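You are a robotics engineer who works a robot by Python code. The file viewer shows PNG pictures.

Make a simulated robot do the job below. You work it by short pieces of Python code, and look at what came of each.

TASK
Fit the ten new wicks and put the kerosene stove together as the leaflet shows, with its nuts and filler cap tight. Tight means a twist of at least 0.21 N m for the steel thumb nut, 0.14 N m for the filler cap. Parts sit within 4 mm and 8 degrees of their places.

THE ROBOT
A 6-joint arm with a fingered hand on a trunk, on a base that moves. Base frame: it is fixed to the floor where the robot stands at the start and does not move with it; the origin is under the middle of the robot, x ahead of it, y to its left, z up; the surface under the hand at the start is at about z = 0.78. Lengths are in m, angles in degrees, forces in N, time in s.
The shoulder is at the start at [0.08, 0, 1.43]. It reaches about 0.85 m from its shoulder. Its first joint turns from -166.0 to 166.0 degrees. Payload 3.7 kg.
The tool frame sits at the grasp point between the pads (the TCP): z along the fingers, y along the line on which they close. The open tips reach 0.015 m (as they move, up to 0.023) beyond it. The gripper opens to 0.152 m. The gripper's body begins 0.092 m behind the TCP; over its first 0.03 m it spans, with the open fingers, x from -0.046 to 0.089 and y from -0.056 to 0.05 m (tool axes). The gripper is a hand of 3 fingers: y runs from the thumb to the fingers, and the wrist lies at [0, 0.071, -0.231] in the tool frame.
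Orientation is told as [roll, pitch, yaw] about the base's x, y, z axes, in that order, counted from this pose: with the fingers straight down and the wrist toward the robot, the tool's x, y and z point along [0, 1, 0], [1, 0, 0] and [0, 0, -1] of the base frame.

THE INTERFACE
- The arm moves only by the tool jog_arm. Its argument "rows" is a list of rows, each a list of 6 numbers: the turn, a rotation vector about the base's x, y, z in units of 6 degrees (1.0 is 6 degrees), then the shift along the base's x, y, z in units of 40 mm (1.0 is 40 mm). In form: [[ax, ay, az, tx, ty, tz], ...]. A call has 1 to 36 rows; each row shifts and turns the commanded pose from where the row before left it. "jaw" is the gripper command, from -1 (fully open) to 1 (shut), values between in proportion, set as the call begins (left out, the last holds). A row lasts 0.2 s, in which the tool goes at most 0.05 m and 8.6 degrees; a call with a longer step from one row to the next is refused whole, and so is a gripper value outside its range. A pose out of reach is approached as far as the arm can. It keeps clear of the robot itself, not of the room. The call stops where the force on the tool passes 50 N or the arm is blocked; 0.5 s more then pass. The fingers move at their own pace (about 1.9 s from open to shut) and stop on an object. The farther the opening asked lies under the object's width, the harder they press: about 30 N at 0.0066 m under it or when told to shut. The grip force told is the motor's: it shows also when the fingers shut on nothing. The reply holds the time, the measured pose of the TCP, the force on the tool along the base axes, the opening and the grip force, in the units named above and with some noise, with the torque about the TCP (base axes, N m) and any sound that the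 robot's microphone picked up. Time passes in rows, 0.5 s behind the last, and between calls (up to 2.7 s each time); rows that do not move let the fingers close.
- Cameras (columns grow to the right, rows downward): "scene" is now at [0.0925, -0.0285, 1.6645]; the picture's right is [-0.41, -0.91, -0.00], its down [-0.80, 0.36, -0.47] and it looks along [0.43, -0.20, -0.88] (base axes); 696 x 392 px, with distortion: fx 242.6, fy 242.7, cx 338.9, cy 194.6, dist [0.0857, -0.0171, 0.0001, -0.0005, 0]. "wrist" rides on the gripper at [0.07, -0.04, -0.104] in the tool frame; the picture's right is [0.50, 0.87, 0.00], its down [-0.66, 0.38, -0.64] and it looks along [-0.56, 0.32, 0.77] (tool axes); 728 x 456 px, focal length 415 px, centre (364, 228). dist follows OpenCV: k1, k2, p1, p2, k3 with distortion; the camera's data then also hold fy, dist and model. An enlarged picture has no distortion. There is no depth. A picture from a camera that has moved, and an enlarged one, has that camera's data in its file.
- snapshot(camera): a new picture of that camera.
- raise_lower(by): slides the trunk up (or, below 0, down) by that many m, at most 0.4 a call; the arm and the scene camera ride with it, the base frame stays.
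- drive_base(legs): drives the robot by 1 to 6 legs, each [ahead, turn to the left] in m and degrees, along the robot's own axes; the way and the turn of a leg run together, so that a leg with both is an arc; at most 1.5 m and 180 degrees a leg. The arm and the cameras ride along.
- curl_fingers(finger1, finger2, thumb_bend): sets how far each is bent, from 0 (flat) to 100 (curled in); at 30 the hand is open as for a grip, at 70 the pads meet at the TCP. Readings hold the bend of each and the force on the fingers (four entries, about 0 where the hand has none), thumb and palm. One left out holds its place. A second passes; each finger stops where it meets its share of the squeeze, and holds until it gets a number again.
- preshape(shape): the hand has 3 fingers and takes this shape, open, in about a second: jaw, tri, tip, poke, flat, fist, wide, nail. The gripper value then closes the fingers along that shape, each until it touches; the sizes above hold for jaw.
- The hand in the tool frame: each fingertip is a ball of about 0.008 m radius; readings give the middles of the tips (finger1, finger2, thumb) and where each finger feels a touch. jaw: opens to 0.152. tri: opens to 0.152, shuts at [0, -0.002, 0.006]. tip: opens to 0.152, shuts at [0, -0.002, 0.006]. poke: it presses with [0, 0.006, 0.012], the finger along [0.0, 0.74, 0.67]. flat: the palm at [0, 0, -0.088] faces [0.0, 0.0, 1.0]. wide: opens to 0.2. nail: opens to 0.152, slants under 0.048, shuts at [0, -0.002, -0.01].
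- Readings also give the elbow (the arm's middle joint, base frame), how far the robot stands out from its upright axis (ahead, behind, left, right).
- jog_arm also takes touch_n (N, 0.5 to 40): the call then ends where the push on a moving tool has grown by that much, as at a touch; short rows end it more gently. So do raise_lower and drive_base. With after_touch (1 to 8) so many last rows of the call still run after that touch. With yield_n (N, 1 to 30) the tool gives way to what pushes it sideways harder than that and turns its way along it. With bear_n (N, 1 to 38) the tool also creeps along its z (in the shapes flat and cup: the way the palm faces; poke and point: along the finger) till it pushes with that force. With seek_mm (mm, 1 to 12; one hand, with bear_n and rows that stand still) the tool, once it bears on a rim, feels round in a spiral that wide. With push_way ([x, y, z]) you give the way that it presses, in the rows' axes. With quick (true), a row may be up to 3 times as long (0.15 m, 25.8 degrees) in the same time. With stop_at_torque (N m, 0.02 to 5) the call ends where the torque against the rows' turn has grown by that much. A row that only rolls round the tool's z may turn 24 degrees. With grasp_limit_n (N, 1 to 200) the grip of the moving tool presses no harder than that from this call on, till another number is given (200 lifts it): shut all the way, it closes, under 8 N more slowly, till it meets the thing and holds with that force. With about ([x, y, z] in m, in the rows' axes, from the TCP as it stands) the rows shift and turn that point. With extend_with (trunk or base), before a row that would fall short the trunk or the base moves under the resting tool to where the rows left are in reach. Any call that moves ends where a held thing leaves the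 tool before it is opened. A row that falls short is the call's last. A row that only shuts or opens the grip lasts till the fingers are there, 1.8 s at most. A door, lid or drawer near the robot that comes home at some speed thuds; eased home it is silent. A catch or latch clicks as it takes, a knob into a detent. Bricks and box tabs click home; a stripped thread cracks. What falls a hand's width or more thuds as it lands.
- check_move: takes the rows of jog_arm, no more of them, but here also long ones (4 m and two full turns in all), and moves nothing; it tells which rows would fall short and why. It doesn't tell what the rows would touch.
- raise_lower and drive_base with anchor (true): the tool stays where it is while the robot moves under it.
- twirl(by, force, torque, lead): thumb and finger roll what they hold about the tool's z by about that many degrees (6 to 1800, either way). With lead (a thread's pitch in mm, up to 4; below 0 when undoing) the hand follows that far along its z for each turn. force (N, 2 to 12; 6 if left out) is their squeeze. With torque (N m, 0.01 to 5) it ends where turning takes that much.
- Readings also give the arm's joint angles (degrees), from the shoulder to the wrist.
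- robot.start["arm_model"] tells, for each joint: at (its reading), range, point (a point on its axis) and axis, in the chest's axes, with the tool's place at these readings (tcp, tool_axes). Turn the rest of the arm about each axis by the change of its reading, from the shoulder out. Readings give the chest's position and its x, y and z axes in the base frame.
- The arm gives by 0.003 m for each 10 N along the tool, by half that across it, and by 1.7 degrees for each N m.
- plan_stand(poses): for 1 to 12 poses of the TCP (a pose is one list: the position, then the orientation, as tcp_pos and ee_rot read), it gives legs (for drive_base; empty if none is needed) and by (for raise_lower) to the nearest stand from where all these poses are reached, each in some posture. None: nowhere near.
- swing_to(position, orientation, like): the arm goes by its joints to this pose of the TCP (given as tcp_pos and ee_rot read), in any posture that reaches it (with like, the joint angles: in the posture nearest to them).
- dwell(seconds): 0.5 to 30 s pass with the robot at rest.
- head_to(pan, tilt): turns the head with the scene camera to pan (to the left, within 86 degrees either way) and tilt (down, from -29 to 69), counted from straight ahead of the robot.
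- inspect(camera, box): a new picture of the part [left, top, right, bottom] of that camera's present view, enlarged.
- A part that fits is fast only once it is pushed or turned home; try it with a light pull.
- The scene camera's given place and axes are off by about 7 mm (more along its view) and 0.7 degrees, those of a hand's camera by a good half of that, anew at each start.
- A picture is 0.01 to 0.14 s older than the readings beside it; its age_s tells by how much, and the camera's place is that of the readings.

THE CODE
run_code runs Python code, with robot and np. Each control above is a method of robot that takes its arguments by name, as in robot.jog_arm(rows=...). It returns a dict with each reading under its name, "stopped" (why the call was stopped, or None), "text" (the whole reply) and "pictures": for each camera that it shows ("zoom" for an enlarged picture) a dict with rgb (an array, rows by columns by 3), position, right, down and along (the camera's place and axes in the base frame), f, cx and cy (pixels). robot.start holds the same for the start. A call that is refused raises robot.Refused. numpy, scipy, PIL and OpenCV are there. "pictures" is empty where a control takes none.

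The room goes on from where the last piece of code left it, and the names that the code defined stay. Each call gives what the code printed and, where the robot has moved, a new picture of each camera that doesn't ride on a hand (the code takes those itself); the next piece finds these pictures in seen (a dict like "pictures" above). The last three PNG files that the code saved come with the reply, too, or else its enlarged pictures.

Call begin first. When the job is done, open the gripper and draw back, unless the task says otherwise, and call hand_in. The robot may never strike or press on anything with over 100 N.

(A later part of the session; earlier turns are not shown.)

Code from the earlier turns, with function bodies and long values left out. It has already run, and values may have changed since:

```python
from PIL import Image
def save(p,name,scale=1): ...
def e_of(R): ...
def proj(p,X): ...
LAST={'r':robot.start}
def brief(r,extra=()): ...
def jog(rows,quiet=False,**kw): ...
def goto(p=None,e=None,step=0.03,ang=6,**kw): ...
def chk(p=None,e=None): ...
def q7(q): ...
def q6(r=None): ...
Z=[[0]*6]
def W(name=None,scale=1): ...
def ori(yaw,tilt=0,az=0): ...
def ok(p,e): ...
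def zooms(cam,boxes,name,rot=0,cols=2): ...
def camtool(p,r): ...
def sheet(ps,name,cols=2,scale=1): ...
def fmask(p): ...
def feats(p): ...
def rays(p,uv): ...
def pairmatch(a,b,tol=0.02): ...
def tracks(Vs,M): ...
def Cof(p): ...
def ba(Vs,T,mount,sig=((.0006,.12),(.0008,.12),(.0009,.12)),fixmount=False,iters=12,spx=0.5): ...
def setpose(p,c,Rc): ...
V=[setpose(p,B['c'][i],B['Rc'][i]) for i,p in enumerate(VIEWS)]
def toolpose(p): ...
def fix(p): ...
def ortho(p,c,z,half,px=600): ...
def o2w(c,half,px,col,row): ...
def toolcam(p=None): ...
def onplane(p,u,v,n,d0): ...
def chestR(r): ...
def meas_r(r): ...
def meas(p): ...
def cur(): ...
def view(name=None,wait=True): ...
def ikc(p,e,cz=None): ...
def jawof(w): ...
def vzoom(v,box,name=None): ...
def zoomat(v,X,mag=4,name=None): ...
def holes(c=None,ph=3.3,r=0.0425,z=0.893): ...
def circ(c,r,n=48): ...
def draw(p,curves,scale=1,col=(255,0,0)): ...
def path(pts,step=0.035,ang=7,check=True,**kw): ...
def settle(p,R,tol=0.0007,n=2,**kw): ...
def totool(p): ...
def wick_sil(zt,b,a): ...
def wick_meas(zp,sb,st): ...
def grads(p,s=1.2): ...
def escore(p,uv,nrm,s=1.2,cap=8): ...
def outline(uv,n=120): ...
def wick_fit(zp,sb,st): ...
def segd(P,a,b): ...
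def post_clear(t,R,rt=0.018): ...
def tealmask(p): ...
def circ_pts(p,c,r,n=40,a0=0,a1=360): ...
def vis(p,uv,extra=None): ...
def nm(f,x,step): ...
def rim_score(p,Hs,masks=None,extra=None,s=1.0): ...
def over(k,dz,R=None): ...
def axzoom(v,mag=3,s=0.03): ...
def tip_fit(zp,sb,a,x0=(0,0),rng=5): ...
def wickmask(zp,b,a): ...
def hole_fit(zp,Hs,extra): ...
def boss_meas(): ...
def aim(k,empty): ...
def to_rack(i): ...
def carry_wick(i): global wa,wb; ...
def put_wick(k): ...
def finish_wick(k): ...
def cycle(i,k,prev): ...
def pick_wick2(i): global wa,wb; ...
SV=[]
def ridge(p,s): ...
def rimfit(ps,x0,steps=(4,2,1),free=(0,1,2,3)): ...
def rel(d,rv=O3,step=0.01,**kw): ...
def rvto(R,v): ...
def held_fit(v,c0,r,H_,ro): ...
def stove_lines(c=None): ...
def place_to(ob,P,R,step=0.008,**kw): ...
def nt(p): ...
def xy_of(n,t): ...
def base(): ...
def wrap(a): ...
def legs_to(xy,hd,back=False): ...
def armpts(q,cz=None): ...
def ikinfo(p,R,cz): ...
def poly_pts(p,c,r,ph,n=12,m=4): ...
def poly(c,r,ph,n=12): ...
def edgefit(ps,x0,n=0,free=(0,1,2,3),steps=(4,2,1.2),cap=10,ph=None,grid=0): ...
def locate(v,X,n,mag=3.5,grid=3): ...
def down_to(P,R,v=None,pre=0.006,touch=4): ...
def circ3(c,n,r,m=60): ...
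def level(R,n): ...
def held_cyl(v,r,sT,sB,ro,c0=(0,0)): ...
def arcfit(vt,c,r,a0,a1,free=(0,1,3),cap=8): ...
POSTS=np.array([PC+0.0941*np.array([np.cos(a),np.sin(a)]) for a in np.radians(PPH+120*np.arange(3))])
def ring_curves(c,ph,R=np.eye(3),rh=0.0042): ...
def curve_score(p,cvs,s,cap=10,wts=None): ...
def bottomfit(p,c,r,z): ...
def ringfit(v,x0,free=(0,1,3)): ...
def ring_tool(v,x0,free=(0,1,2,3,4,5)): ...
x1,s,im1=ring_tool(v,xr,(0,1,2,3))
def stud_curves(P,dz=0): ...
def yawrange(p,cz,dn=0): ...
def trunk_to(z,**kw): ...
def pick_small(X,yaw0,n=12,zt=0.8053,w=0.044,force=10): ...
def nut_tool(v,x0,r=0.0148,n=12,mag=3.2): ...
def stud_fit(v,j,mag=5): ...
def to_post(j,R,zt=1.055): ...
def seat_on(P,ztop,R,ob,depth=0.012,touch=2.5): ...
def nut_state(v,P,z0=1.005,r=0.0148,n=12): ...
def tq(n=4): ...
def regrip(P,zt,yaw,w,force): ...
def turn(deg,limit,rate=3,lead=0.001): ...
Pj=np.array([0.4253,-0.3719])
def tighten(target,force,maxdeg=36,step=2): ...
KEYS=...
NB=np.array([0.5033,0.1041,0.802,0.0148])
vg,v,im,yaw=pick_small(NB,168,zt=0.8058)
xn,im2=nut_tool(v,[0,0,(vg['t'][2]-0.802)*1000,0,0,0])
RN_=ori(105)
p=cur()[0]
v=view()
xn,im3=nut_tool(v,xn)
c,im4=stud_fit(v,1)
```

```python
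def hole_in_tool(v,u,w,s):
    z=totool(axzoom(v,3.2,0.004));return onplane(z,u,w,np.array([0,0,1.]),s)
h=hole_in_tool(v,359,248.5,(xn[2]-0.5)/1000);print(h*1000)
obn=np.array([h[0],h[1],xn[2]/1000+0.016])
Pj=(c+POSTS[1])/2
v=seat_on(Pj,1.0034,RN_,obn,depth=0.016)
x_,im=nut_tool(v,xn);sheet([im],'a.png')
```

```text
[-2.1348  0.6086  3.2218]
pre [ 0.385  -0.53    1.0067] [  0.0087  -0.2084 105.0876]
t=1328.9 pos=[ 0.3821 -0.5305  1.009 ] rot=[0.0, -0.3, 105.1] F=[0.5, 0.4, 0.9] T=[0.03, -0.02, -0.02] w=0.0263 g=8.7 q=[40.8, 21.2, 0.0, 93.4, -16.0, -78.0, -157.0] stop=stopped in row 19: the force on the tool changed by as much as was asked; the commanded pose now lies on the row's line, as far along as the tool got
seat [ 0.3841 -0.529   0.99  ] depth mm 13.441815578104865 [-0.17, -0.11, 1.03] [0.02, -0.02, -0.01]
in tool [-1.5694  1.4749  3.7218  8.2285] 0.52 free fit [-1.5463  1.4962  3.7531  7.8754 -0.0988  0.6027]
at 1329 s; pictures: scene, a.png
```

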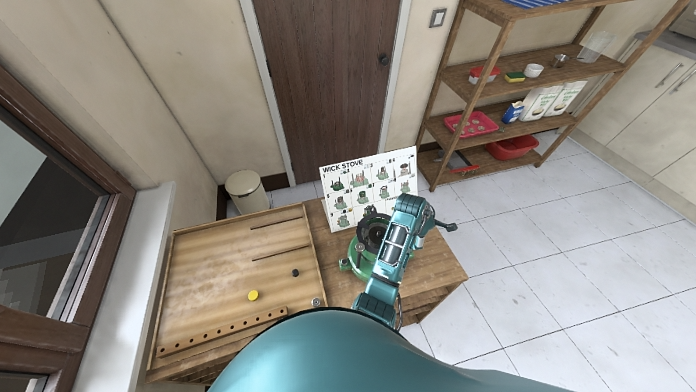

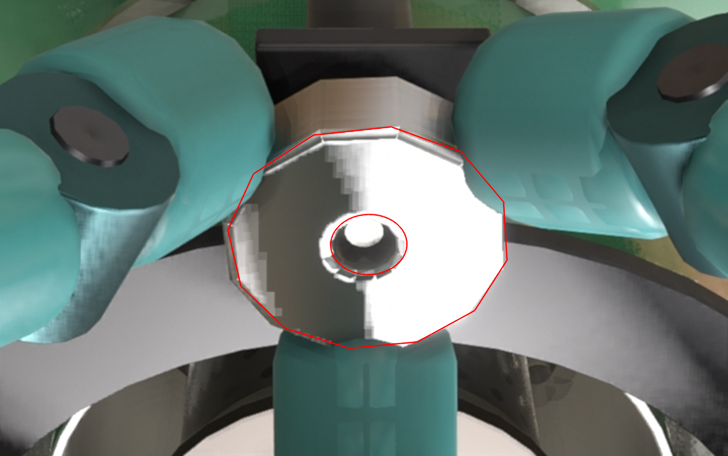

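```python
def run_down(j,Pj,y0,n,tot):
    st=None
    for i in range(n):
        zt=max(1.0058,1.0088-tot/360*0.001)
        regrip(Pj,zt,y0,0.037,11)
        st,a,T=turn(60,0.12,rate=4,lead=0.001 if zt>1.006 else 0);tot+=a
        if st: print(st);break
    return tot,st
Pj=np.array([0.3843,-0.5297])
tot,st=run_down(1,Pj,110,10,0)
v=view();x,im=nut_state(v,POSTS[1],1.004);sheet([im],'a.png');print(tot)
```

```text
turned 59.7 Tz=0.030 T=[-0.02  0.03] F=[-1.17  -1.36  -0.275] z=1.0087 w=0.0257 stop=False []
turned 59.8 Tz=0.025 T=[-0.015  0.035] F=[-1.78  -0.21   0.095] z=1.0072 w=0.0233 stop=False []
turned 60.2 Tz=0.020 T=[ 0.01  -0.005] F=[-0.79  0.73 -1.93] z=1.0077 w=0.0239 stop=False []
turned 60.2 Tz=0.030 T=[-0.025  0.025] F=[-2.115 -2.04  -0.08 ] z=1.0089 w=0.0235 stop=False []
turned 60.0 Tz=0.045 T=[-0.01 -0.02] F=[ 0.595 -1.835 -1.27 ] z=1.0076 w=0.0248 stop=False []
turned 59.7 Tz=0.035 T=[-0.03  -0.035] F=[-1.295 -1.24  -0.11 ] z=1.0074 w=0.0261 stop=False []
turned 59.9 Tz=0.015 T=[-0.02  0.02] F=[-1.31  -2.47   0.145] z=1.0071 w=0.0249 stop=False []
turned 59.5 Tz=0.035 T=[-0.05   0.005] F=[ 0.14  -4.795 -0.12 ] z=1.0070 w=0.0236 stop=False []
turned 60.0 Tz=0.035 T=[0.015 0.02 ] F=[-0.675  0.5    0.055] z=1.0074 w=0.0257 stop=False []
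turned 60.1 Tz=0.040 T=[-0.02  0.03] F=[-0.865  0.115 -0.115] z=1.0078 w=0.0238 stop=False []
nut top z 1.0048 phase 14.5 xy [ 0.3844 -0.5306] 0.68
599.264838602895
at 1446 s; pictures: scene, a.png
```

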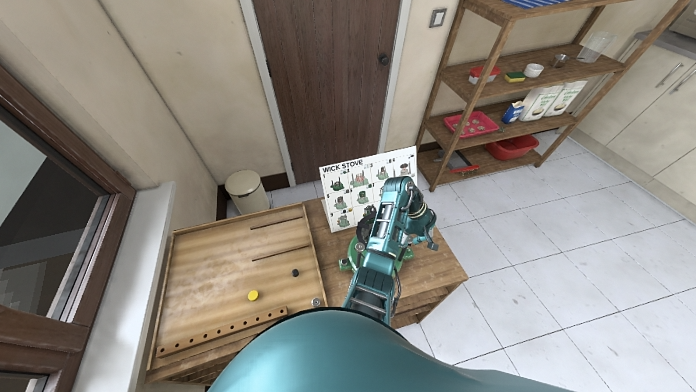

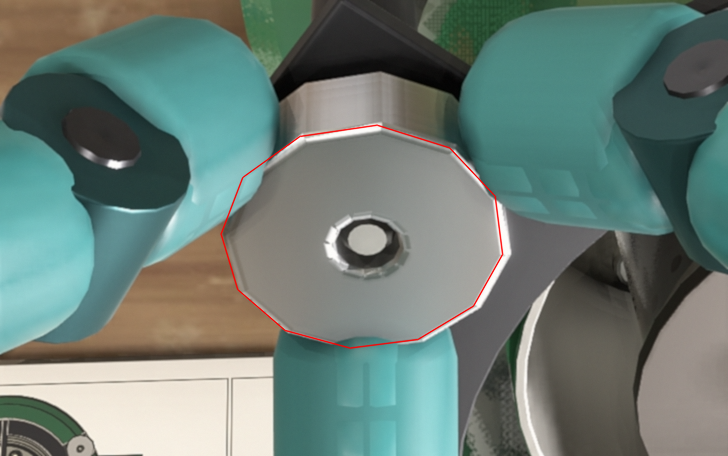

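```python
tot,st=run_down(1,Pj,110,20,tot)
v=view();x,im=nut_state(v,POSTS[1],1.002);sheet([im,draw(v,ring_curves([0.4502,-0.4620,0.988],105.1))],'a.png');print(tot)
```

```text
turned 59.9 Tz=0.030 T=[-0.02   0.005] F=[-1.26  -2.455  0.34 ] z=1.0065 w=0.0234 stop=False []
turned 59.7 Tz=0.000 T=[-0.02  -0.015] F=[-0.2   -0.225 -0.345] z=1.0058 w=0.0226 stop=False []
turned 60.1 Tz=0.015 T=[-0.01  0.02] F=[-0.525 -0.215 -0.08 ] z=1.0062 w=0.0276 stop=False []
turned 60.0 Tz=0.040 T=[-0.055 -0.04 ] F=[-0.125 -2.615 -0.105] z=1.0066 w=0.0264 stop=False []
turned 60.2 Tz=0.040 T=[0.005 0.015] F=[-0.805 -1.235 -0.07 ] z=1.0058 w=0.0261 stop=False []
turned 59.8 Tz=0.025 T=[ 0.045 -0.005] F=[-2.43   1.67  -0.035] z=1.0057 w=0.0248 stop=False []
turned 59.9 Tz=0.035 T=[0.025 0.   ] F=[-1.125 -2.685  0.04 ] z=1.0053 w=0.0233 stop=False []
turned 60.0 Tz=0.030 T=[-0.02  -0.005] F=[ 0.3   -2.045 -1.495] z=1.0055 w=0.0252 stop=False []
turned 59.7 Tz=0.045 T=[0.   0.03] F=[-2.5    1.315  0.205] z=1.0062 w=0.025 stop=False []
turned 60.1 Tz=0.030 T=[0.02 0.01] F=[-3.43  -1.19  -0.135] z=1.0046 w=0.0241 stop=False []
turned 59.6 Tz=0.030 T=[-0.025  0.005] F=[-0.88 -2.14 -0.02] z=1.0046 w=0.0237 stop=False []
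turned 59.8 Tz=0.025 T=[0.04  0.005] F=[-1.715  3.495 -0.03 ] z=1.0059 w=0.024 stop=False []
turned 59.7 Tz=0.025 T=[0.015 0.005] F=[-2.615  0.9   -0.045] z=1.0055 w=0.0251 stop=False []
turned 60.2 Tz=0.025 T=[-0.025  0.01 ] F=[ 0.71  -2.245  0.075] z=1.0057 w=0.0225 stop=False []
turned 60.0 Tz=0.060 T=[0.015 0.005] F=[-0.18   0.535 -0.03 ] z=1.0059 w=0.0234 stop=False []
turned 30.8 Tz=0.070 T=[-0.03  0.  ] F=[-0.645  0.04   0.155] z=1.0060 w=0.0236 stop=True []
stopped in row 9: the torque grew by the amount asked; the commanded pose is now the measured one
nut top z 1.0041 phase 7.6 xy [ 0.3853 -0.5286] 0.68
1528.8082675452085
at 1627 s; pictures: scene, a.png
```

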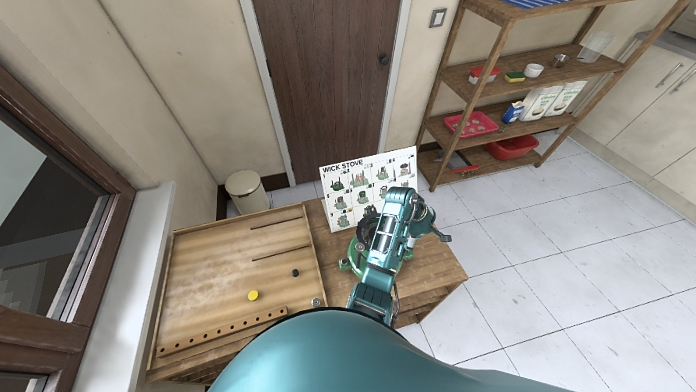

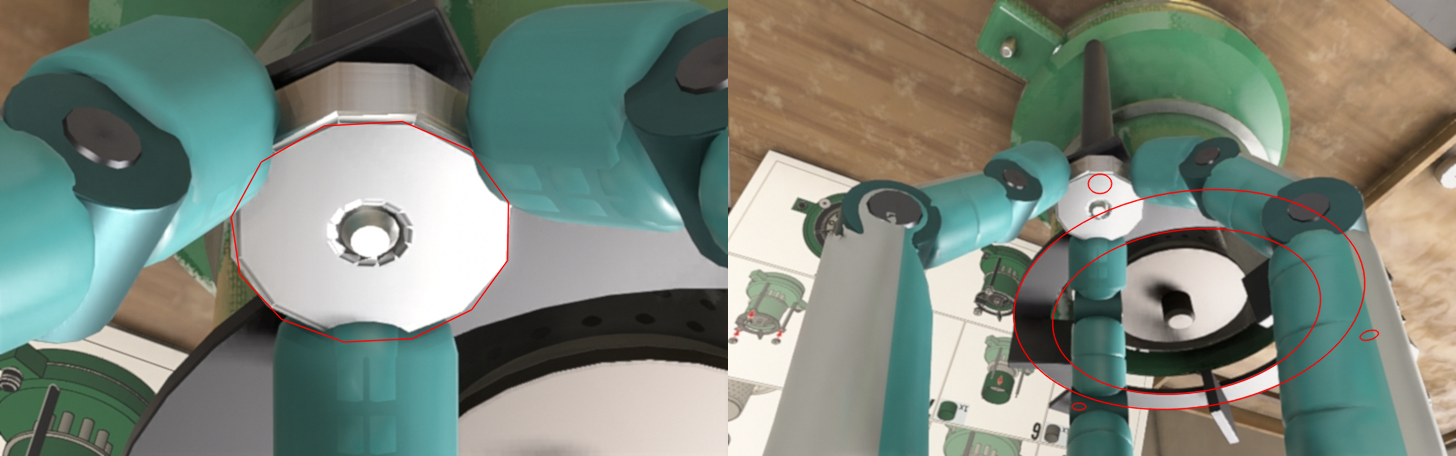

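```python
def final(Pj,y0,target=0.30,zt=1.0056,w=0.036):
    for k in range(3):
        regrip(Pj,zt,y0,w,22)
        T=tighten(target,22,maxdeg=60,step=4)
        if T>=target:
            T,F=tq(6);print('hold',T,F)
            if T[2]<target-0.025: tighten(target,22,maxdeg=8,step=4);print('hold',tq(6))
            break
final(Pj,109)
v=view();x,im=nut_state(v,POSTS[1],1.002)
jog(Z*2,jaw=jawof(0.044),quiet=True);rel([0,0,0.05],step=0.012,quiet=True)
v=view();sheet([im,draw(v,ring_curves([0.4502,-0.4620,0.988],105.1))],'a.png')
```

```text
grip [18.1, 19.0, 0.0, 0.0, 20.5, 0.0] 0.0259
[(3.8, 0.117), (7.9, 0.123), (12.0, 0.14), (15.9, 0.17), (19.9, 0.173), (23.9, 0.19), (27.8, 0.177), (31.7, 0.203), (35.4, 0.24), (39.5, 0.227), (43.6, 0.257), (47.8, 0.29), (51.4, 0.247), (55.8, 0.267), (59.8, 0.287)] F [ 2.81   -0.92   -2.0433] [20.3, 16.8, 0.0, 0.0, 18.0, 0.1]
grip [14.0, 12.6, 0.1, 0.1, 14.2, 0.1] 0.0246
[(3.8, 0.17), (7.6, 0.293), (11.6, 0.297), (15.5, 0.303)] F [ 1.71   -0.2    -0.0267] [21.6, 16.5, 0.0, 0.0, 20.3, 0.0]
hold [0.0183 0.0433 0.2883] [ 1.9667 -0.5033  0.0767]
nut top z 1.0031 phase 8.2 xy [ 0.3844 -0.529 ] 0.73
at 1694 s; pictures: scene, a.png
```

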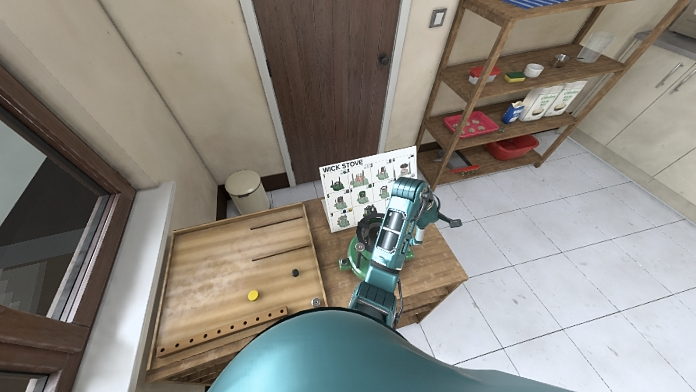

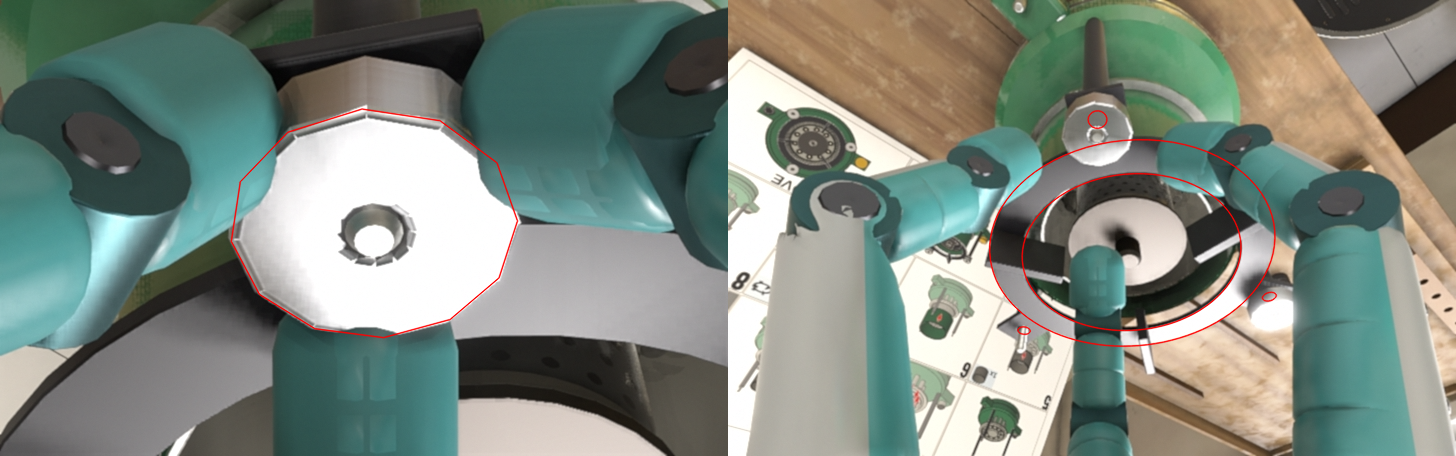

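```python
NC=np.array([0.3889,-0.1866,0.802,0.0148])
path([([*POSTS[1],1.065],ori(100)),([0.45,-0.38,1.06],ori(118)),([0.45,-0.23,1.03],ori(138)),([0.40,-0.187,0.93],ori(141)),([*NC[:2],0.87],ori(141))],jaw=jawof(0.04),quiet=True)
v=view();x,s,im=locate(v,NC,12,grid=4);print(x,s,nt(x[:2]))
sheet([ortho(p,NC,0.811,0.08,456) for p in (v,V[6],SV[1])],'a.png',cols=3);save(v,'b.png')
```

```text
[ 0.3886 -0.187   0.802   0.0148 19.9369] 0.9362276695359318 [ 0.4129 -0.1246]
at 1698 s; pictures: scene, a.png, b.png
```

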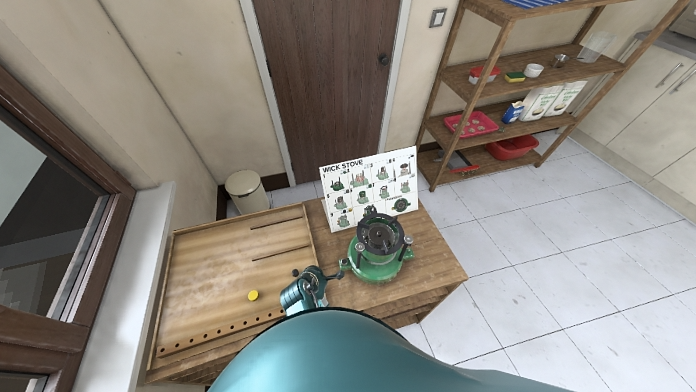

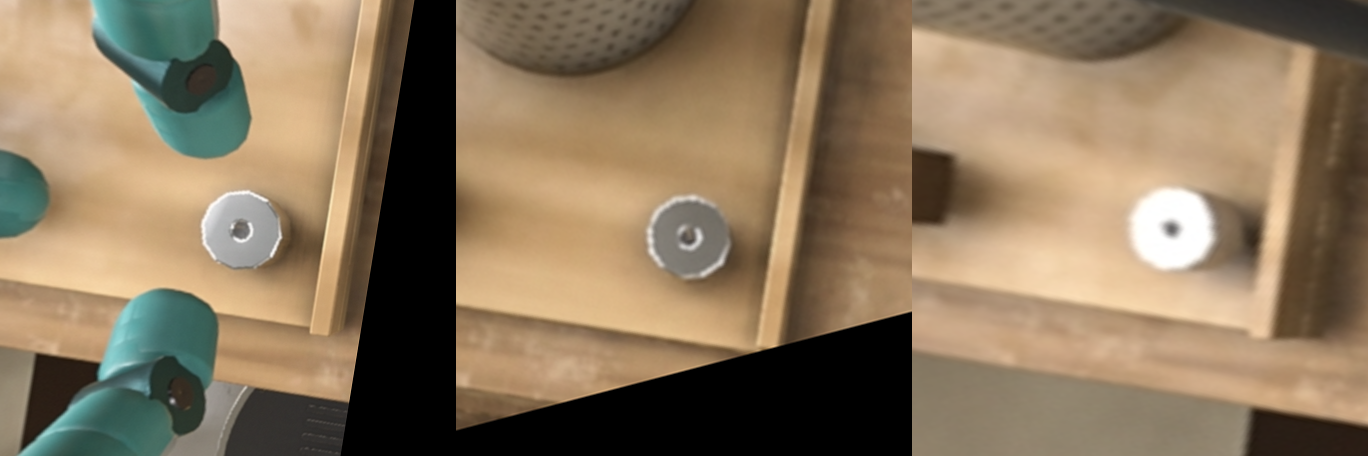

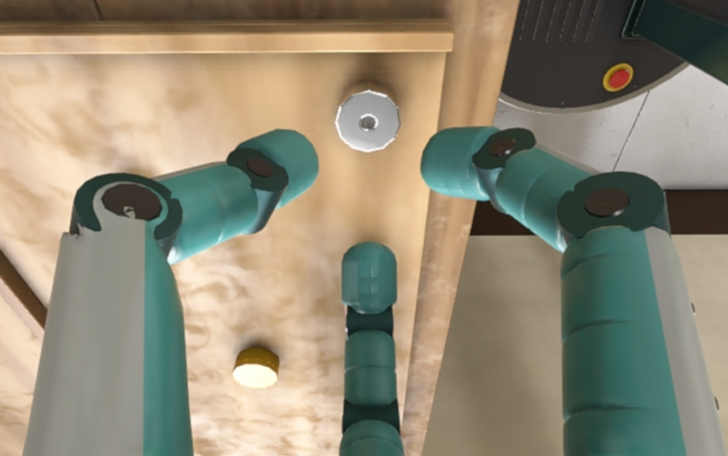

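```python
R=ori(141)
path([([*x[:2],0.835],R)],step=0.01,quiet=True)
v=view();x,s,im=locate(v,x,12,grid=2);print(x,s)
r=down_to([*x[:2],0.8058],R,v,touch=3);assert not r['stopped']
r=jog(Z*4,jaw=1,grasp_limit_n=10,quiet=True);vg=view(wait=False);print('grip',vg['t'],r['gripper_width'],r['finger forces'],r.get('touch'))
rel([0,0,0.04],step=0.008,quiet=True);v=view();assert min(np.array(LAST['r']['finger forces'])[[0,1,4]])>3
xn,im2=nut_tool(v,[0,0,(vg['t'][2]-0.802)*1000,0,0,0])
RN_=ori(122)
path([([0.40,-0.187,0.93],R),([0.46,-0.22,1.04],ori(138)),([0.51,-0.35,1.065],ori(128)),([*POSTS[2],1.065],RN_),([*POSTS[2],1.055],RN_)],quiet=True,step=0.03)
v=view();xn,im3=nut_tool(v,xn);c,im4=stud_fit(v,2);sheet([im,im2,im3,im4],'a.png')
```

```text
[ 0.388  -0.1867  0.802   0.0148 20.2088] 0.9150203800620346
grip [ 0.3883 -0.1862  0.8054] 0.0246 [8.6, 8.1, 0.0, 0.0, 8.7, 0.1] [[0.0145, 0.0065, 0.0055], [-0.0129, 0.0084, 0.0066], [0.0005, -0.0129, 0.0053]]
in tool [ 0.3889  1.0335  3.3845 -3.403 ] 0.56 free fit [ 0.4331  1.0355  3.3908 -3.2993  0.0709 -0.2779]
in tool [ 0.382   1.1085  3.3845 16.1524] 0.55 free fit [ 0.3723  1.1164  3.3636 16.383  -0.0153 -0.4021]
stud off [-0.1174  0.4989] 0.82
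at 1711 s; pictures: scene, a.png
```

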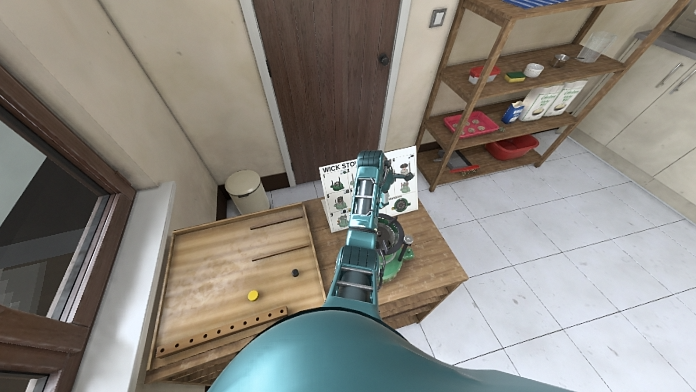

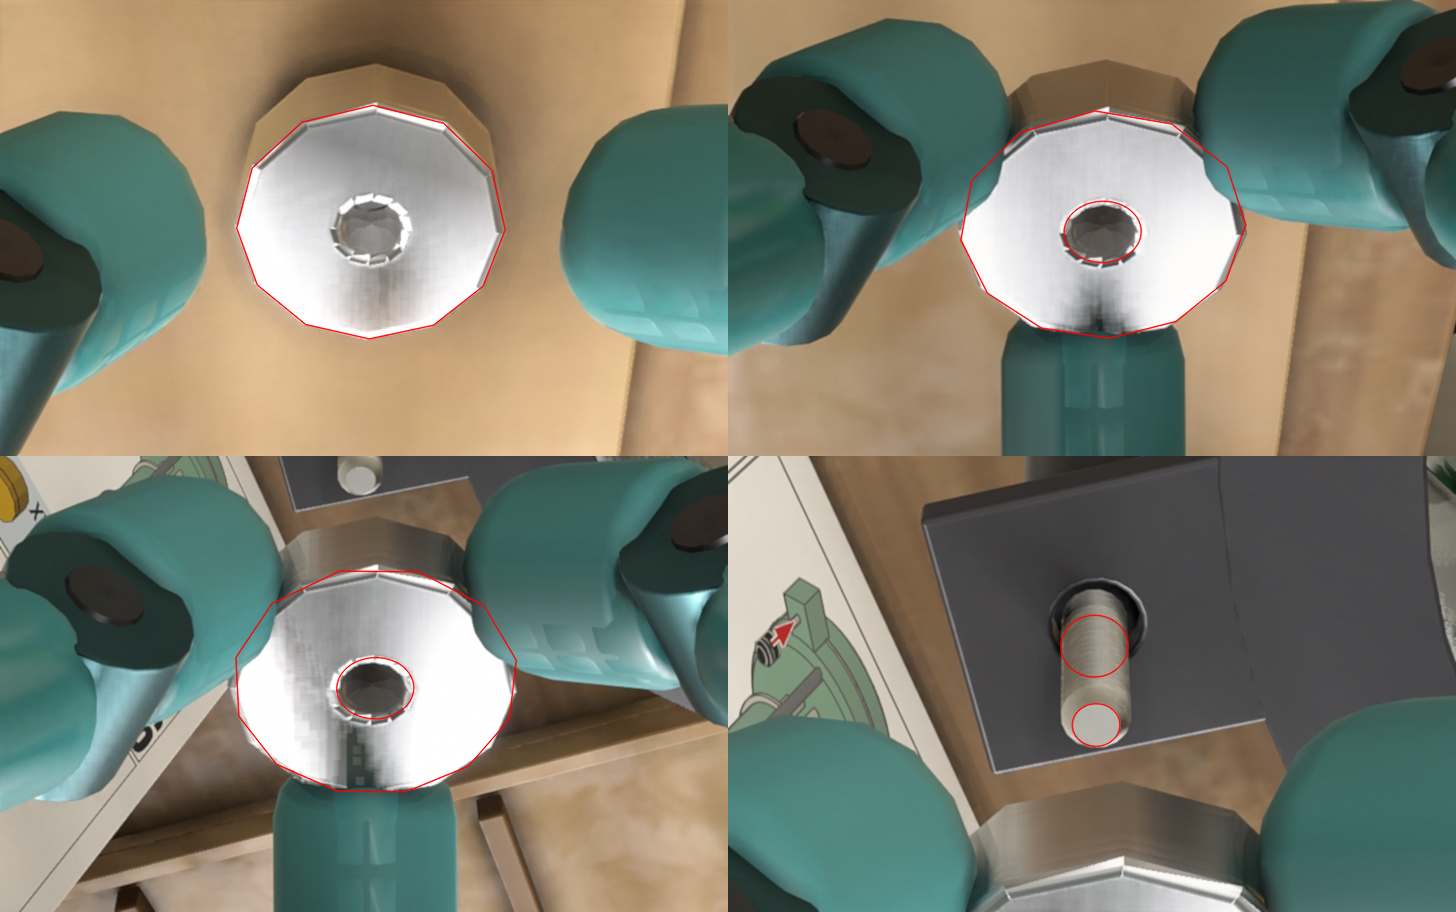

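```python
h=hole_in_tool(v,372,234.5,(xn[2]-0.5)/1000);print(h*1000)
obn=np.array([h[0],h[1],xn[2]/1000+0.016])
Pj=(c+POSTS[2])/2
v=seat_on(Pj,1.0034,RN_,obn,depth=0.016)
x_,im=nut_tool(v,xn)
assert (v['t']+v['R']@obn)[2]<0.992
tot,st=run_down(2,Pj,127,10,0)
v=view();x,im2=nut_state(v,POSTS[2],1.004);sheet([im,im2],'a.png');print(tot)
```

```text
[0.3503 0.7234 2.8845]
pre [ 0.5412 -0.4867  1.0073] [ -0.004   -0.022  121.7431]
t=1719.8 pos=[ 0.5413 -0.4888  1.0088] rot=[-0.1, 0.0, 121.8] F=[0.5, 1.8, 0.3] T=[0.01, 0.02, 0.03] w=0.0247 g=9.9 q=[25.4, 35.4, 0.0, 68.7, -16.2, -67.4, -155.1] stop=stopped in row 19: the force on the tool changed by as much as was asked; the commanded pose now lies on the row's line, as far along as the tool got
seat [ 0.5404 -0.4876  0.9893] depth mm 14.103248706756165 [0.29, -0.12, 0.83] [0.04, -0.02, -0.02]
in tool [ 0.2864  1.1935  3.3845 23.7305] 0.54 free fit [ 0.3015  1.1977  3.3848 23.7346 -0.0511 -0.0459]
turned 60.0 Tz=0.040 T=[ 0.02  -0.025] F=[ 2.305 -1.22   0.09 ] z=1.0091 w=0.0241 stop=False []
turned 59.7 Tz=0.020 T=[-0.025 -0.01 ] F=[ 1.97 -0.65 -0.09] z=1.0082 w=0.0246 stop=False []
turned 60.0 Tz=0.035 T=[-0.005  0.   ] F=[ 2.555 -3.83   0.15 ] z=1.0086 w=0.0235 stop=False []
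turned 59.9 Tz=0.030 T=[-0.03 -0.03] F=[-0.07   0.485 -0.09 ] z=1.0072 w=0.0265 stop=False []
turned 59.6 Tz=0.025 T=[-0.015  0.01 ] F=[ 2.52  1.53 -0.34] z=1.0077 w=0.0253 stop=False []
turned 60.2 Tz=0.045 T=[-0.025 -0.005] F=[ 1.55  -3.33   0.465] z=1.0076 w=0.0248 stop=False []
turned 60.0 Tz=0.040 T=[-0.02   0.005] F=[ 0.87 -2.46  0.2 ] z=1.0083 w=0.0243 stop=False []
turned 60.2 Tz=0.030 T=[ 0.    -0.015] F=[ 0.79  2.61 -0.13] z=1.0065 w=0.0259 stop=False []
turned 60.2 Tz=0.040 T=[ 0.    -0.025] F=[ 2.685 -1.375 -0.025] z=1.0072 w=0.0258 stop=False []
turned 59.9 Tz=0.000 T=[-0.015 -0.015] F=[ 2.175 -0.43   0.1  ] z=1.0065 w=0.0264 stop=False []
nut top z 1.0051 phase 9.4 xy [ 0.542  -0.4863] 0.7
599.6730249664488
at 1831 s; pictures: scene, a.png
```

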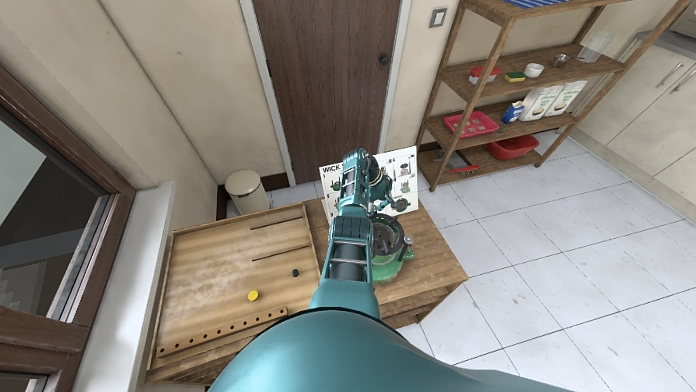

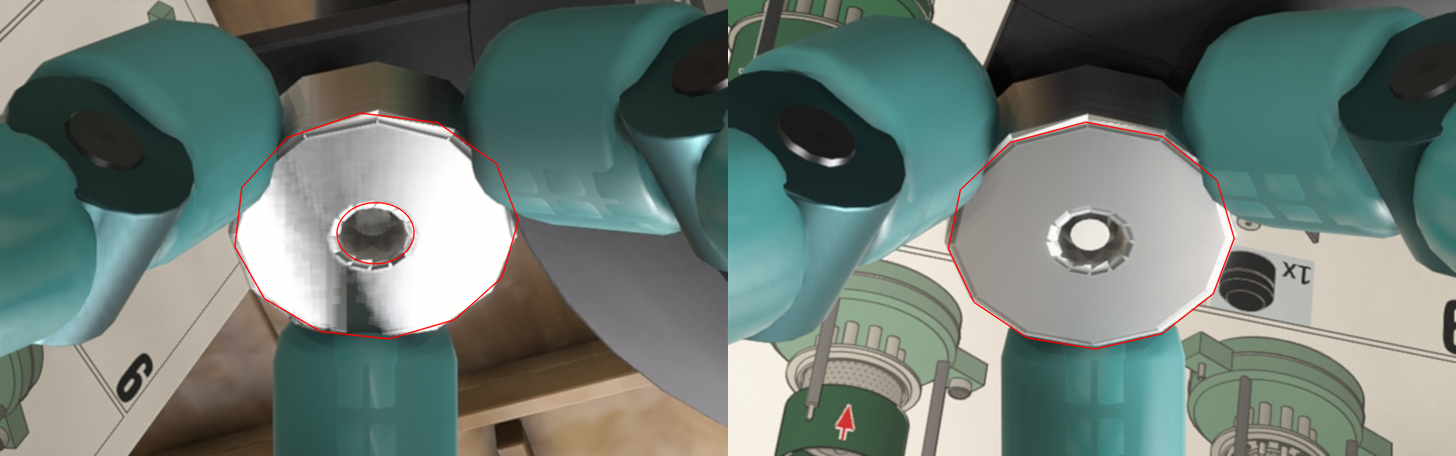

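```python
Pj=np.array([0.5415,-0.4868])
tot,st=run_down(2,Pj,127,20,tot);print(tot)
v=view();x,im=nut_state(v,POSTS[2],1.002)
assert st and 1350<tot<1750
y0=127+((x[4]+15-127+15)%30-15);y0=y0-30 if y0>132 else y0;print(y0)
final(Pj,y0)
v=view();x,im=nut_state(v,POSTS[2],1.002)
jog(Z*2,jaw=jawof(0.044),quiet=True);rel([0,0,0.05],step=0.012,quiet=True)
v=view();sheet([im,draw(v,ring_curves([0.4502,-0.4620,0.988],105.1))],'a.png')
```

```text
turned 59.8 Tz=-0.005 T=[-0.005 -0.02 ] F=[-0.315  0.22   0.06 ] z=1.0060 w=0.0259 stop=False []
turned 59.7 Tz=0.030 T=[ 0.    -0.005] F=[-0.99   0.085  0.06 ] z=1.0066 w=0.0262 stop=False []
turned 59.9 Tz=0.025 T=[-0.065  0.03 ] F=[ 1.36 -2.96 -0.17] z=1.0056 w=0.0244 stop=False []
turned 60.2 Tz=0.030 T=[-0.03 -0.01] F=[ 2.255 -1.775  0.175] z=1.0053 w=0.0241 stop=False []
turned 59.7 Tz=0.000 T=[-0.015  0.02 ] F=[0.34  0.14  0.065] z=1.0063 w=0.0233 stop=False []
turned 60.1 Tz=0.030 T=[-0.045  0.025] F=[ 1.14  -2.995 -0.13 ] z=1.0057 w=0.0224 stop=False []
turned 60.0 Tz=0.040 T=[-0.055  0.01 ] F=[ 1.235 -2.755  0.055] z=1.0050 w=0.0229 stop=False []
turned 60.2 Tz=0.025 T=[-0.015  0.01 ] F=[-1.365 -1.46   0.255] z=1.0053 w=0.0246 stop=False []
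turned 60.0 Tz=0.055 T=[-0.02  0.03] F=[-2.    -1.875 -0.095] z=1.0057 w=0.0244 stop=False []
turned 60.0 Tz=0.005 T=[ 0.01 -0.01] F=[-0.805  0.765 -0.26 ] z=1.0068 w=0.0251 stop=False []
turned 60.1 Tz=0.025 T=[0.    0.025] F=[-0.665  0.455 -0.14 ] z=1.0056 w=0.0236 stop=False []
turned 60.0 Tz=0.055 T=[-0.015  0.04 ] F=[-1.34  -2.665  0.14 ] z=1.0052 w=0.0239 stop=False []
turned 60.1 Tz=0.015 T=[0.015 0.015] F=[-1.615 -1.69  -0.09 ] z=1.0057 w=0.024 stop=False []
turned 59.5 Tz=0.050 T=[0.   0.01] F=[-0.73 -1.85  0.  ] z=1.0051 w=0.0232 stop=False []
turned 60.2 Tz=0.065 T=[-0.02 -0.02] F=[ 0.425 -2.905  0.155] z=1.0048 w=0.0246 stop=False []
turned 29.4 Tz=0.070 T=[-0.005 -0.025] F=[ 2.07  -0.73   0.035] z=1.0052 w=0.023 stop=True []
stopped in row 8: the torque grew by the amount asked; the commanded pose is now the measured one
1528.3556190769946
nut top z 1.0022 phase 29.4 xy [ 0.5408 -0.4861] 0.7
104.39833481718068
grip [19.2, 18.0, 0.0, 0.0, 21.1, 0.0] 0.0258
[(3.5, 0.087), (7.5, 0.103), (11.2, 0.143), (15.4, 0.153), (19.2, 0.173), (23.4, 0.197), (27.1, 0.183), (31.3, 0.21), (35.2, 0.217), (39.4, 0.24), (43.1, 0.257), (47.1, 0.253), (51.0, 0.27), (55.1, 0.28), (57.2, 0.17)] F [ 1.75   -2.69   -1.3033] [22.0, 13.6, 0.1, 0.1, 19.9, 0.0]
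grip [20.7, 20.8, 0.0, 0.0, 17.3, 0.0] 0.0238
[(3.6, 0.047), (7.2, 0.197), (11.3, 0.267), (15.1, 0.303)] F [ 1.64   -2.1867  0.0233] [23.4, 17.3, 0.0, 0.0, 20.1, 0.0]
hold [-0.025  -0.0017  0.3033] [ 1.025  -2.61    0.0567]
nut top z 1.0055 phase 9.2 xy [ 0.5414 -0.4822] 0.69
at 2078 s; pictures: scene, a.png
```

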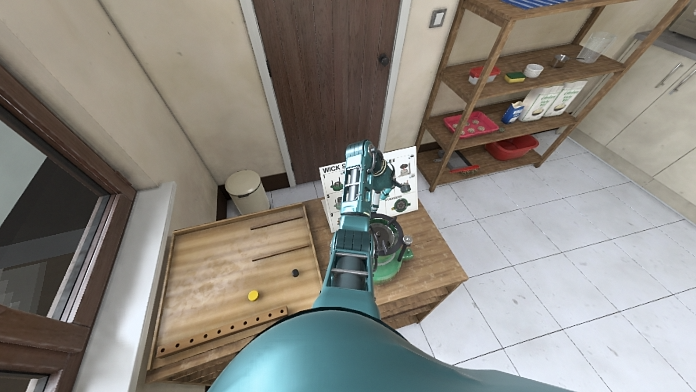

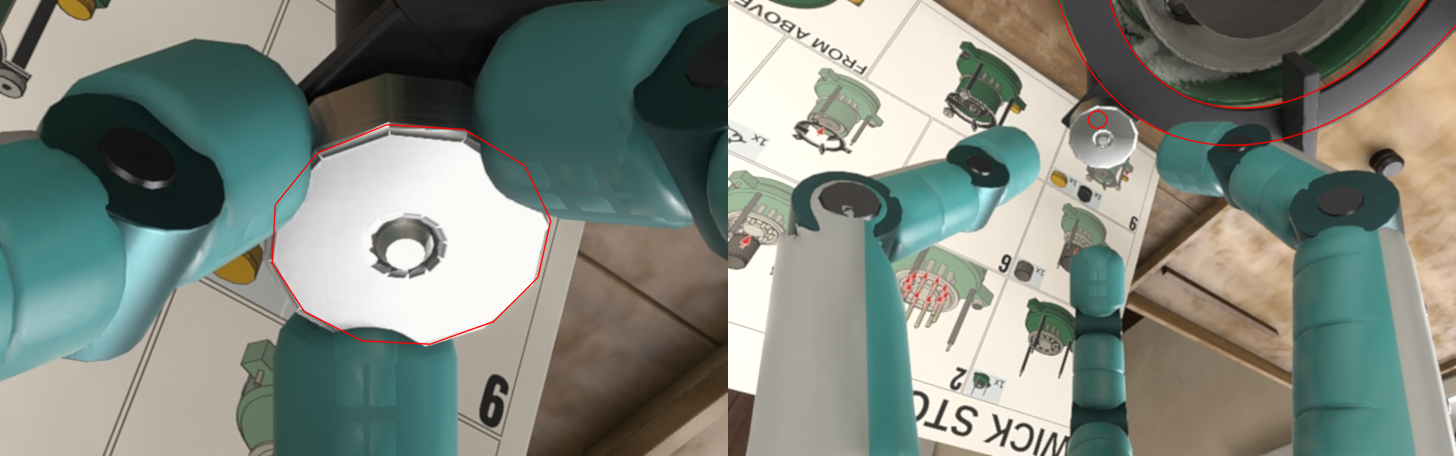

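```python
path([([*POSTS[2],1.075],ori(100))],quiet=True)
LAST['r']=robot.preshape(shape='wide')
CV=[]
for P,E in [([0.41,-0.45,1.08],ori(80)),([0.43,-0.51,1.08],ori(115)),([0.44,-0.47,1.09],ori(100,-10,40))]:
    path([(P,E)],quiet=True);CV.append(view())
x=np.array([450.5,-460,988,106.3])
for s in (3,2,1): x=nm(lambda x:-sum(curve_score(p,ring_curves(x[:3]/1000,x[3])[3:],s) for p in CV),x,[.8,.8,.5,0.01])
print('ring',x[:3])
def nutpos(P):
    xx,s=edgefit(CV,[*P,1.0017,0.0148],0,free=(0,1),grid=5,steps=(2,1));return xx[:2],s
NP=[nutpos(p) for p in POSTS];print(NP)
NPa=np.array([n for n,_ in NP]);c=NPa.mean(0);ang=np.degrees(np.arctan2(*(NPa-c).T[::-1]));print(c,np.linalg.norm(NPa-c,axis=1),ang)
sheet([draw(p,ring_curves(x[:3]/1000,x[3])[3:]+[circ([*n,1.0017],0.0148) for n in NPa]) for p in CV],'a.png')
```

```text
ring [ 448.8936 -460.2843  988.6569]
[(array([ 0.425 , -0.3687]), np.float64(0.9185054849163287)), (array([ 0.3841, -0.5268]), np.float64(0.47293638218894246)), (array([ 0.5412, -0.4836]), np.float64(0.7903696018023288))]
[ 0.4501 -0.4597] [0.0944 0.0941 0.0942] [ 105.4332 -134.4916  -14.6953]
at 2086 s; pictures: scene, a.png
```

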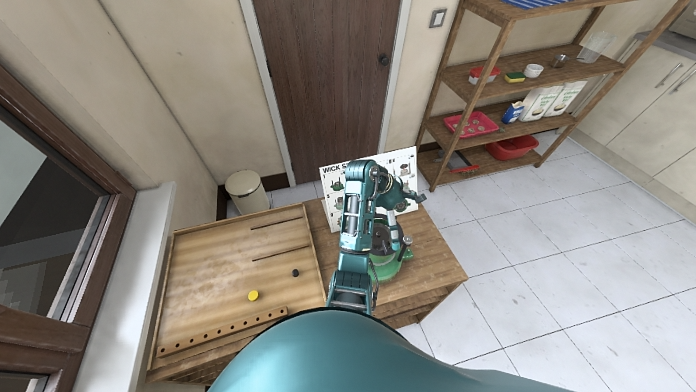

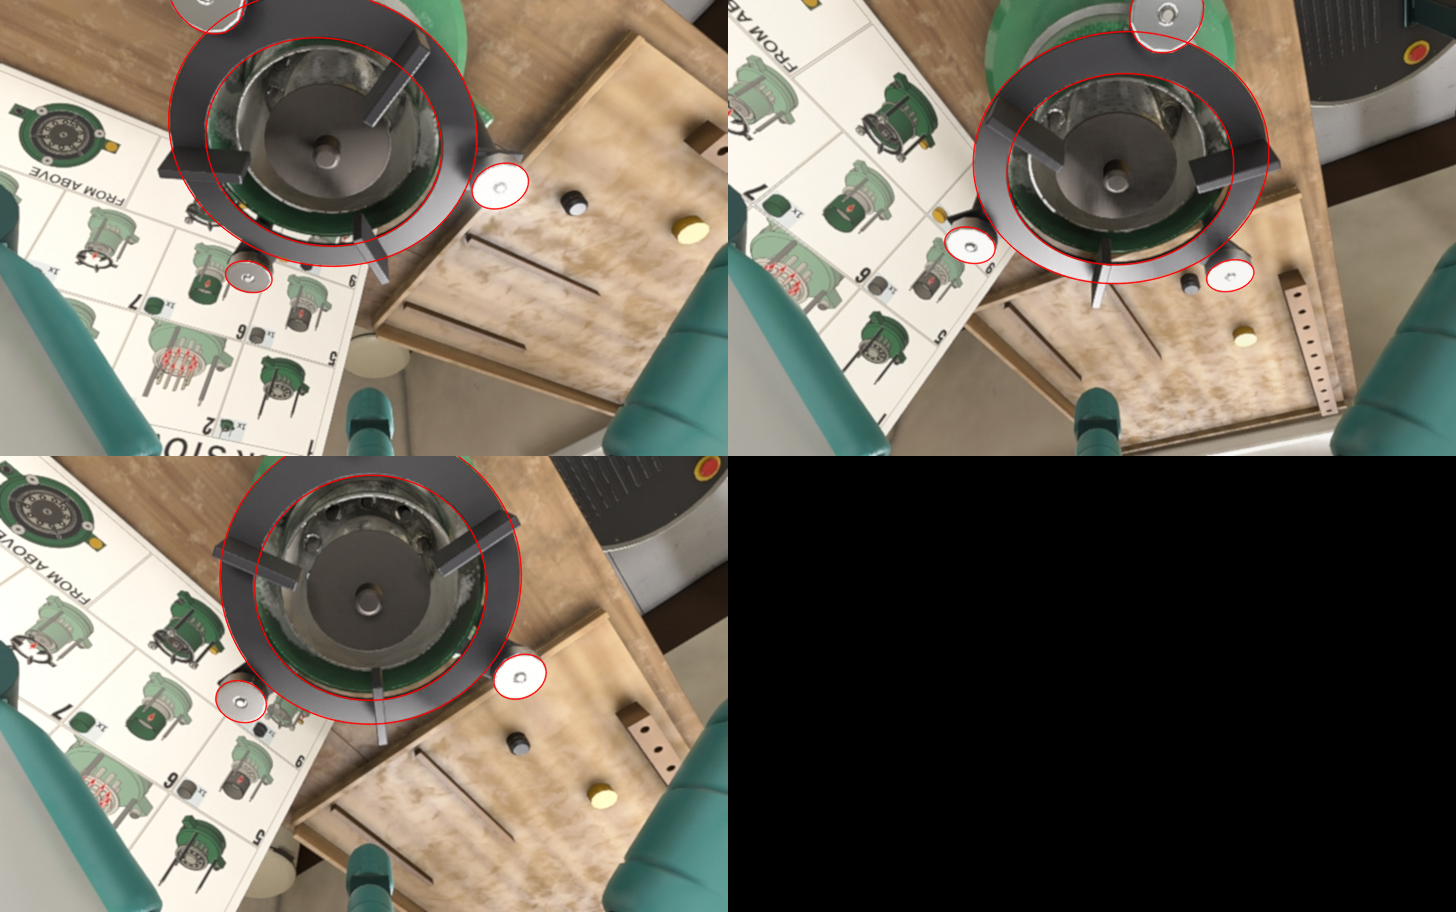

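```python
PC=np.array([0.4501,-0.4597]);POSTS=np.array([PC+0.0941*np.array([np.cos(a),np.sin(a)]) for a in np.radians(105.4+120*np.arange(3))])
path([([0.50,-0.25,1.12],ori(125))],quiet=True)
LAST['r']=robot.preshape(shape='tip');jog(Z*3,jaw=jawof(0.036),quiet=True)
for y in (90,120,150,180):
    for az in (-80,80):
        print(y,az,ikc([0.55,-0.15+0.1*np.sign(az),1.25],ori(y,75,az)))
```

```text
90 -80 [[-28, 27, 85, -118, -94, -105]]
90 80 []
120 -80 [[-28, 21, 95, -109, -76, -134]]
120 80 [[6, 27, 114, 43, -107, -93]]
150 -80 [[-28, 17, 105, -89, -66, -170]]
150 80 [[7, 21, 116, 48, -87, -118]]
180 -80 [[-27, 17, 113, -64, -70, 151]]
180 80 [[9, 17, 113, 65, -70, -151]]
at 2092 s; pictures: scene
```

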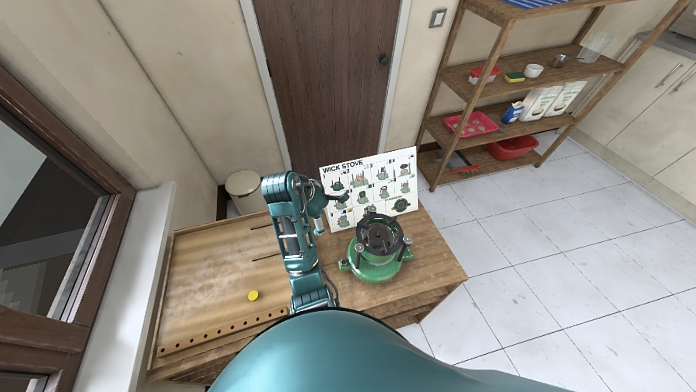

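```python
def handshot():
    LAST['r']=robot.dwell(seconds=0.5);t,R=cur()
    S=robot.snapshot(camera='scene')['pictures']['scene'];u,w=proj(S,t+R@[0,0.01,-0.115])[0]
    z=dict(robot.inspect(camera='scene',box=[int(u-105),int(w-60),int(u+105),int(w+60)])['pictures']['zoom']);z['t']=t;z['R']=R
    zt=totool(z);print('cam in tool',zt['position'])
    return draw(zt,[circ([0,0,s],0.05) for s in (-0.088,-0.141)]+[np.array([[0,0,0.02],[0,0,-0.25]])]+[circ([0,0,0.006],0.026)],2),zt
path([([0.56,-0.12,1.22],ori(135,30,80)),([0.55,-0.02,1.25],ori(150,70,80))],quiet=True)
brief(robot.head_to(pan=8,tilt=42))
im1,h1=handshot()
path([([0.55,-0.02,1.25],ori(185,70,80))],quiet=True)
im2,h2=handshot()
Image.fromarray(im1).save('a.png');Image.fromarray(im2).save('b.png')
```

```text
Traceback (most recent call last):
  File "code122", line 8, in <module>
    path([([0.56,-0.12,1.22],ori(135,30,80)),([0.55,-0.02,1.25],ori(150,70,80))],quiet=True)
    ~~~~^^^^^^^^^^^^^^^^^^^^^^^^^^^^^^^^^^^^^^^^^^^^^^^^^^^^^^^^^^^^^^^^^^^^^^^^^^^^^^^^^^^^
  File "code29", line 10, in path
    if 'would fall short' in t: raise RuntimeError(t)
                                ^^^^^^^^^^^^^^^^^^^^^
RuntimeError: would fall short: row 2, 3, 4, 5 (row 2: joint 5 at its end (1 is at the shoulder); short by 0.017 m and 3.0 degrees; another posture of the arm reaches the last pose; with extend_with the robot looks for a place from which the rows are in reach)
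fingertips at the last pose, as now bent (base frame): [[0.531, -0.017, 1.234], [0.548, -0.005, 1.273], [0.574, -0.022, 1.241]]
at 2092 s; pictures: scene
```

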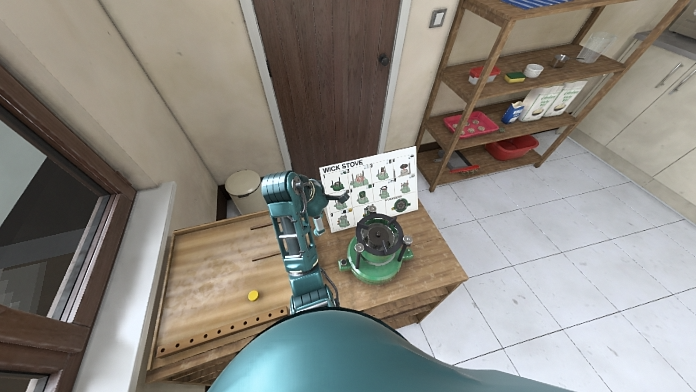

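```python
path([([0.60,-0.15,1.14],ori(140,10,30)),([0.62,-0.08,1.19],ori(150,40,70)),([0.57,0.0,1.25],ori(150,70,80))],quiet=True)
brief(robot.head_to(pan=8,tilt=42))
im1,h1=handshot()
path([([0.57,0.0,1.25],ori(185,70,80))],quiet=True)
im2,h2=handshot()
Image.fromarray(im1).save('a.png');Image.fromarray(im2).save('b.png')
```

```text
t=2096.6 pos=[0.5692 0.0003 1.2504] rot=[-69.0, -18.5, 162.9] F=[-0.9, -0.5, -0.5] T=[0.02, 0.0, 0.0] w=0.0364 g=0.1 q=[-2.2, 24.5, 0.0, 115.7, 37.8, -86.9, -114.8] stop=None
cam in tool [-0.2234  0.4993 -0.3675]
cam in tool [-0.4668  0.2874 -0.3681]
at 2099 s; pictures: scene, a.png, b.png
```

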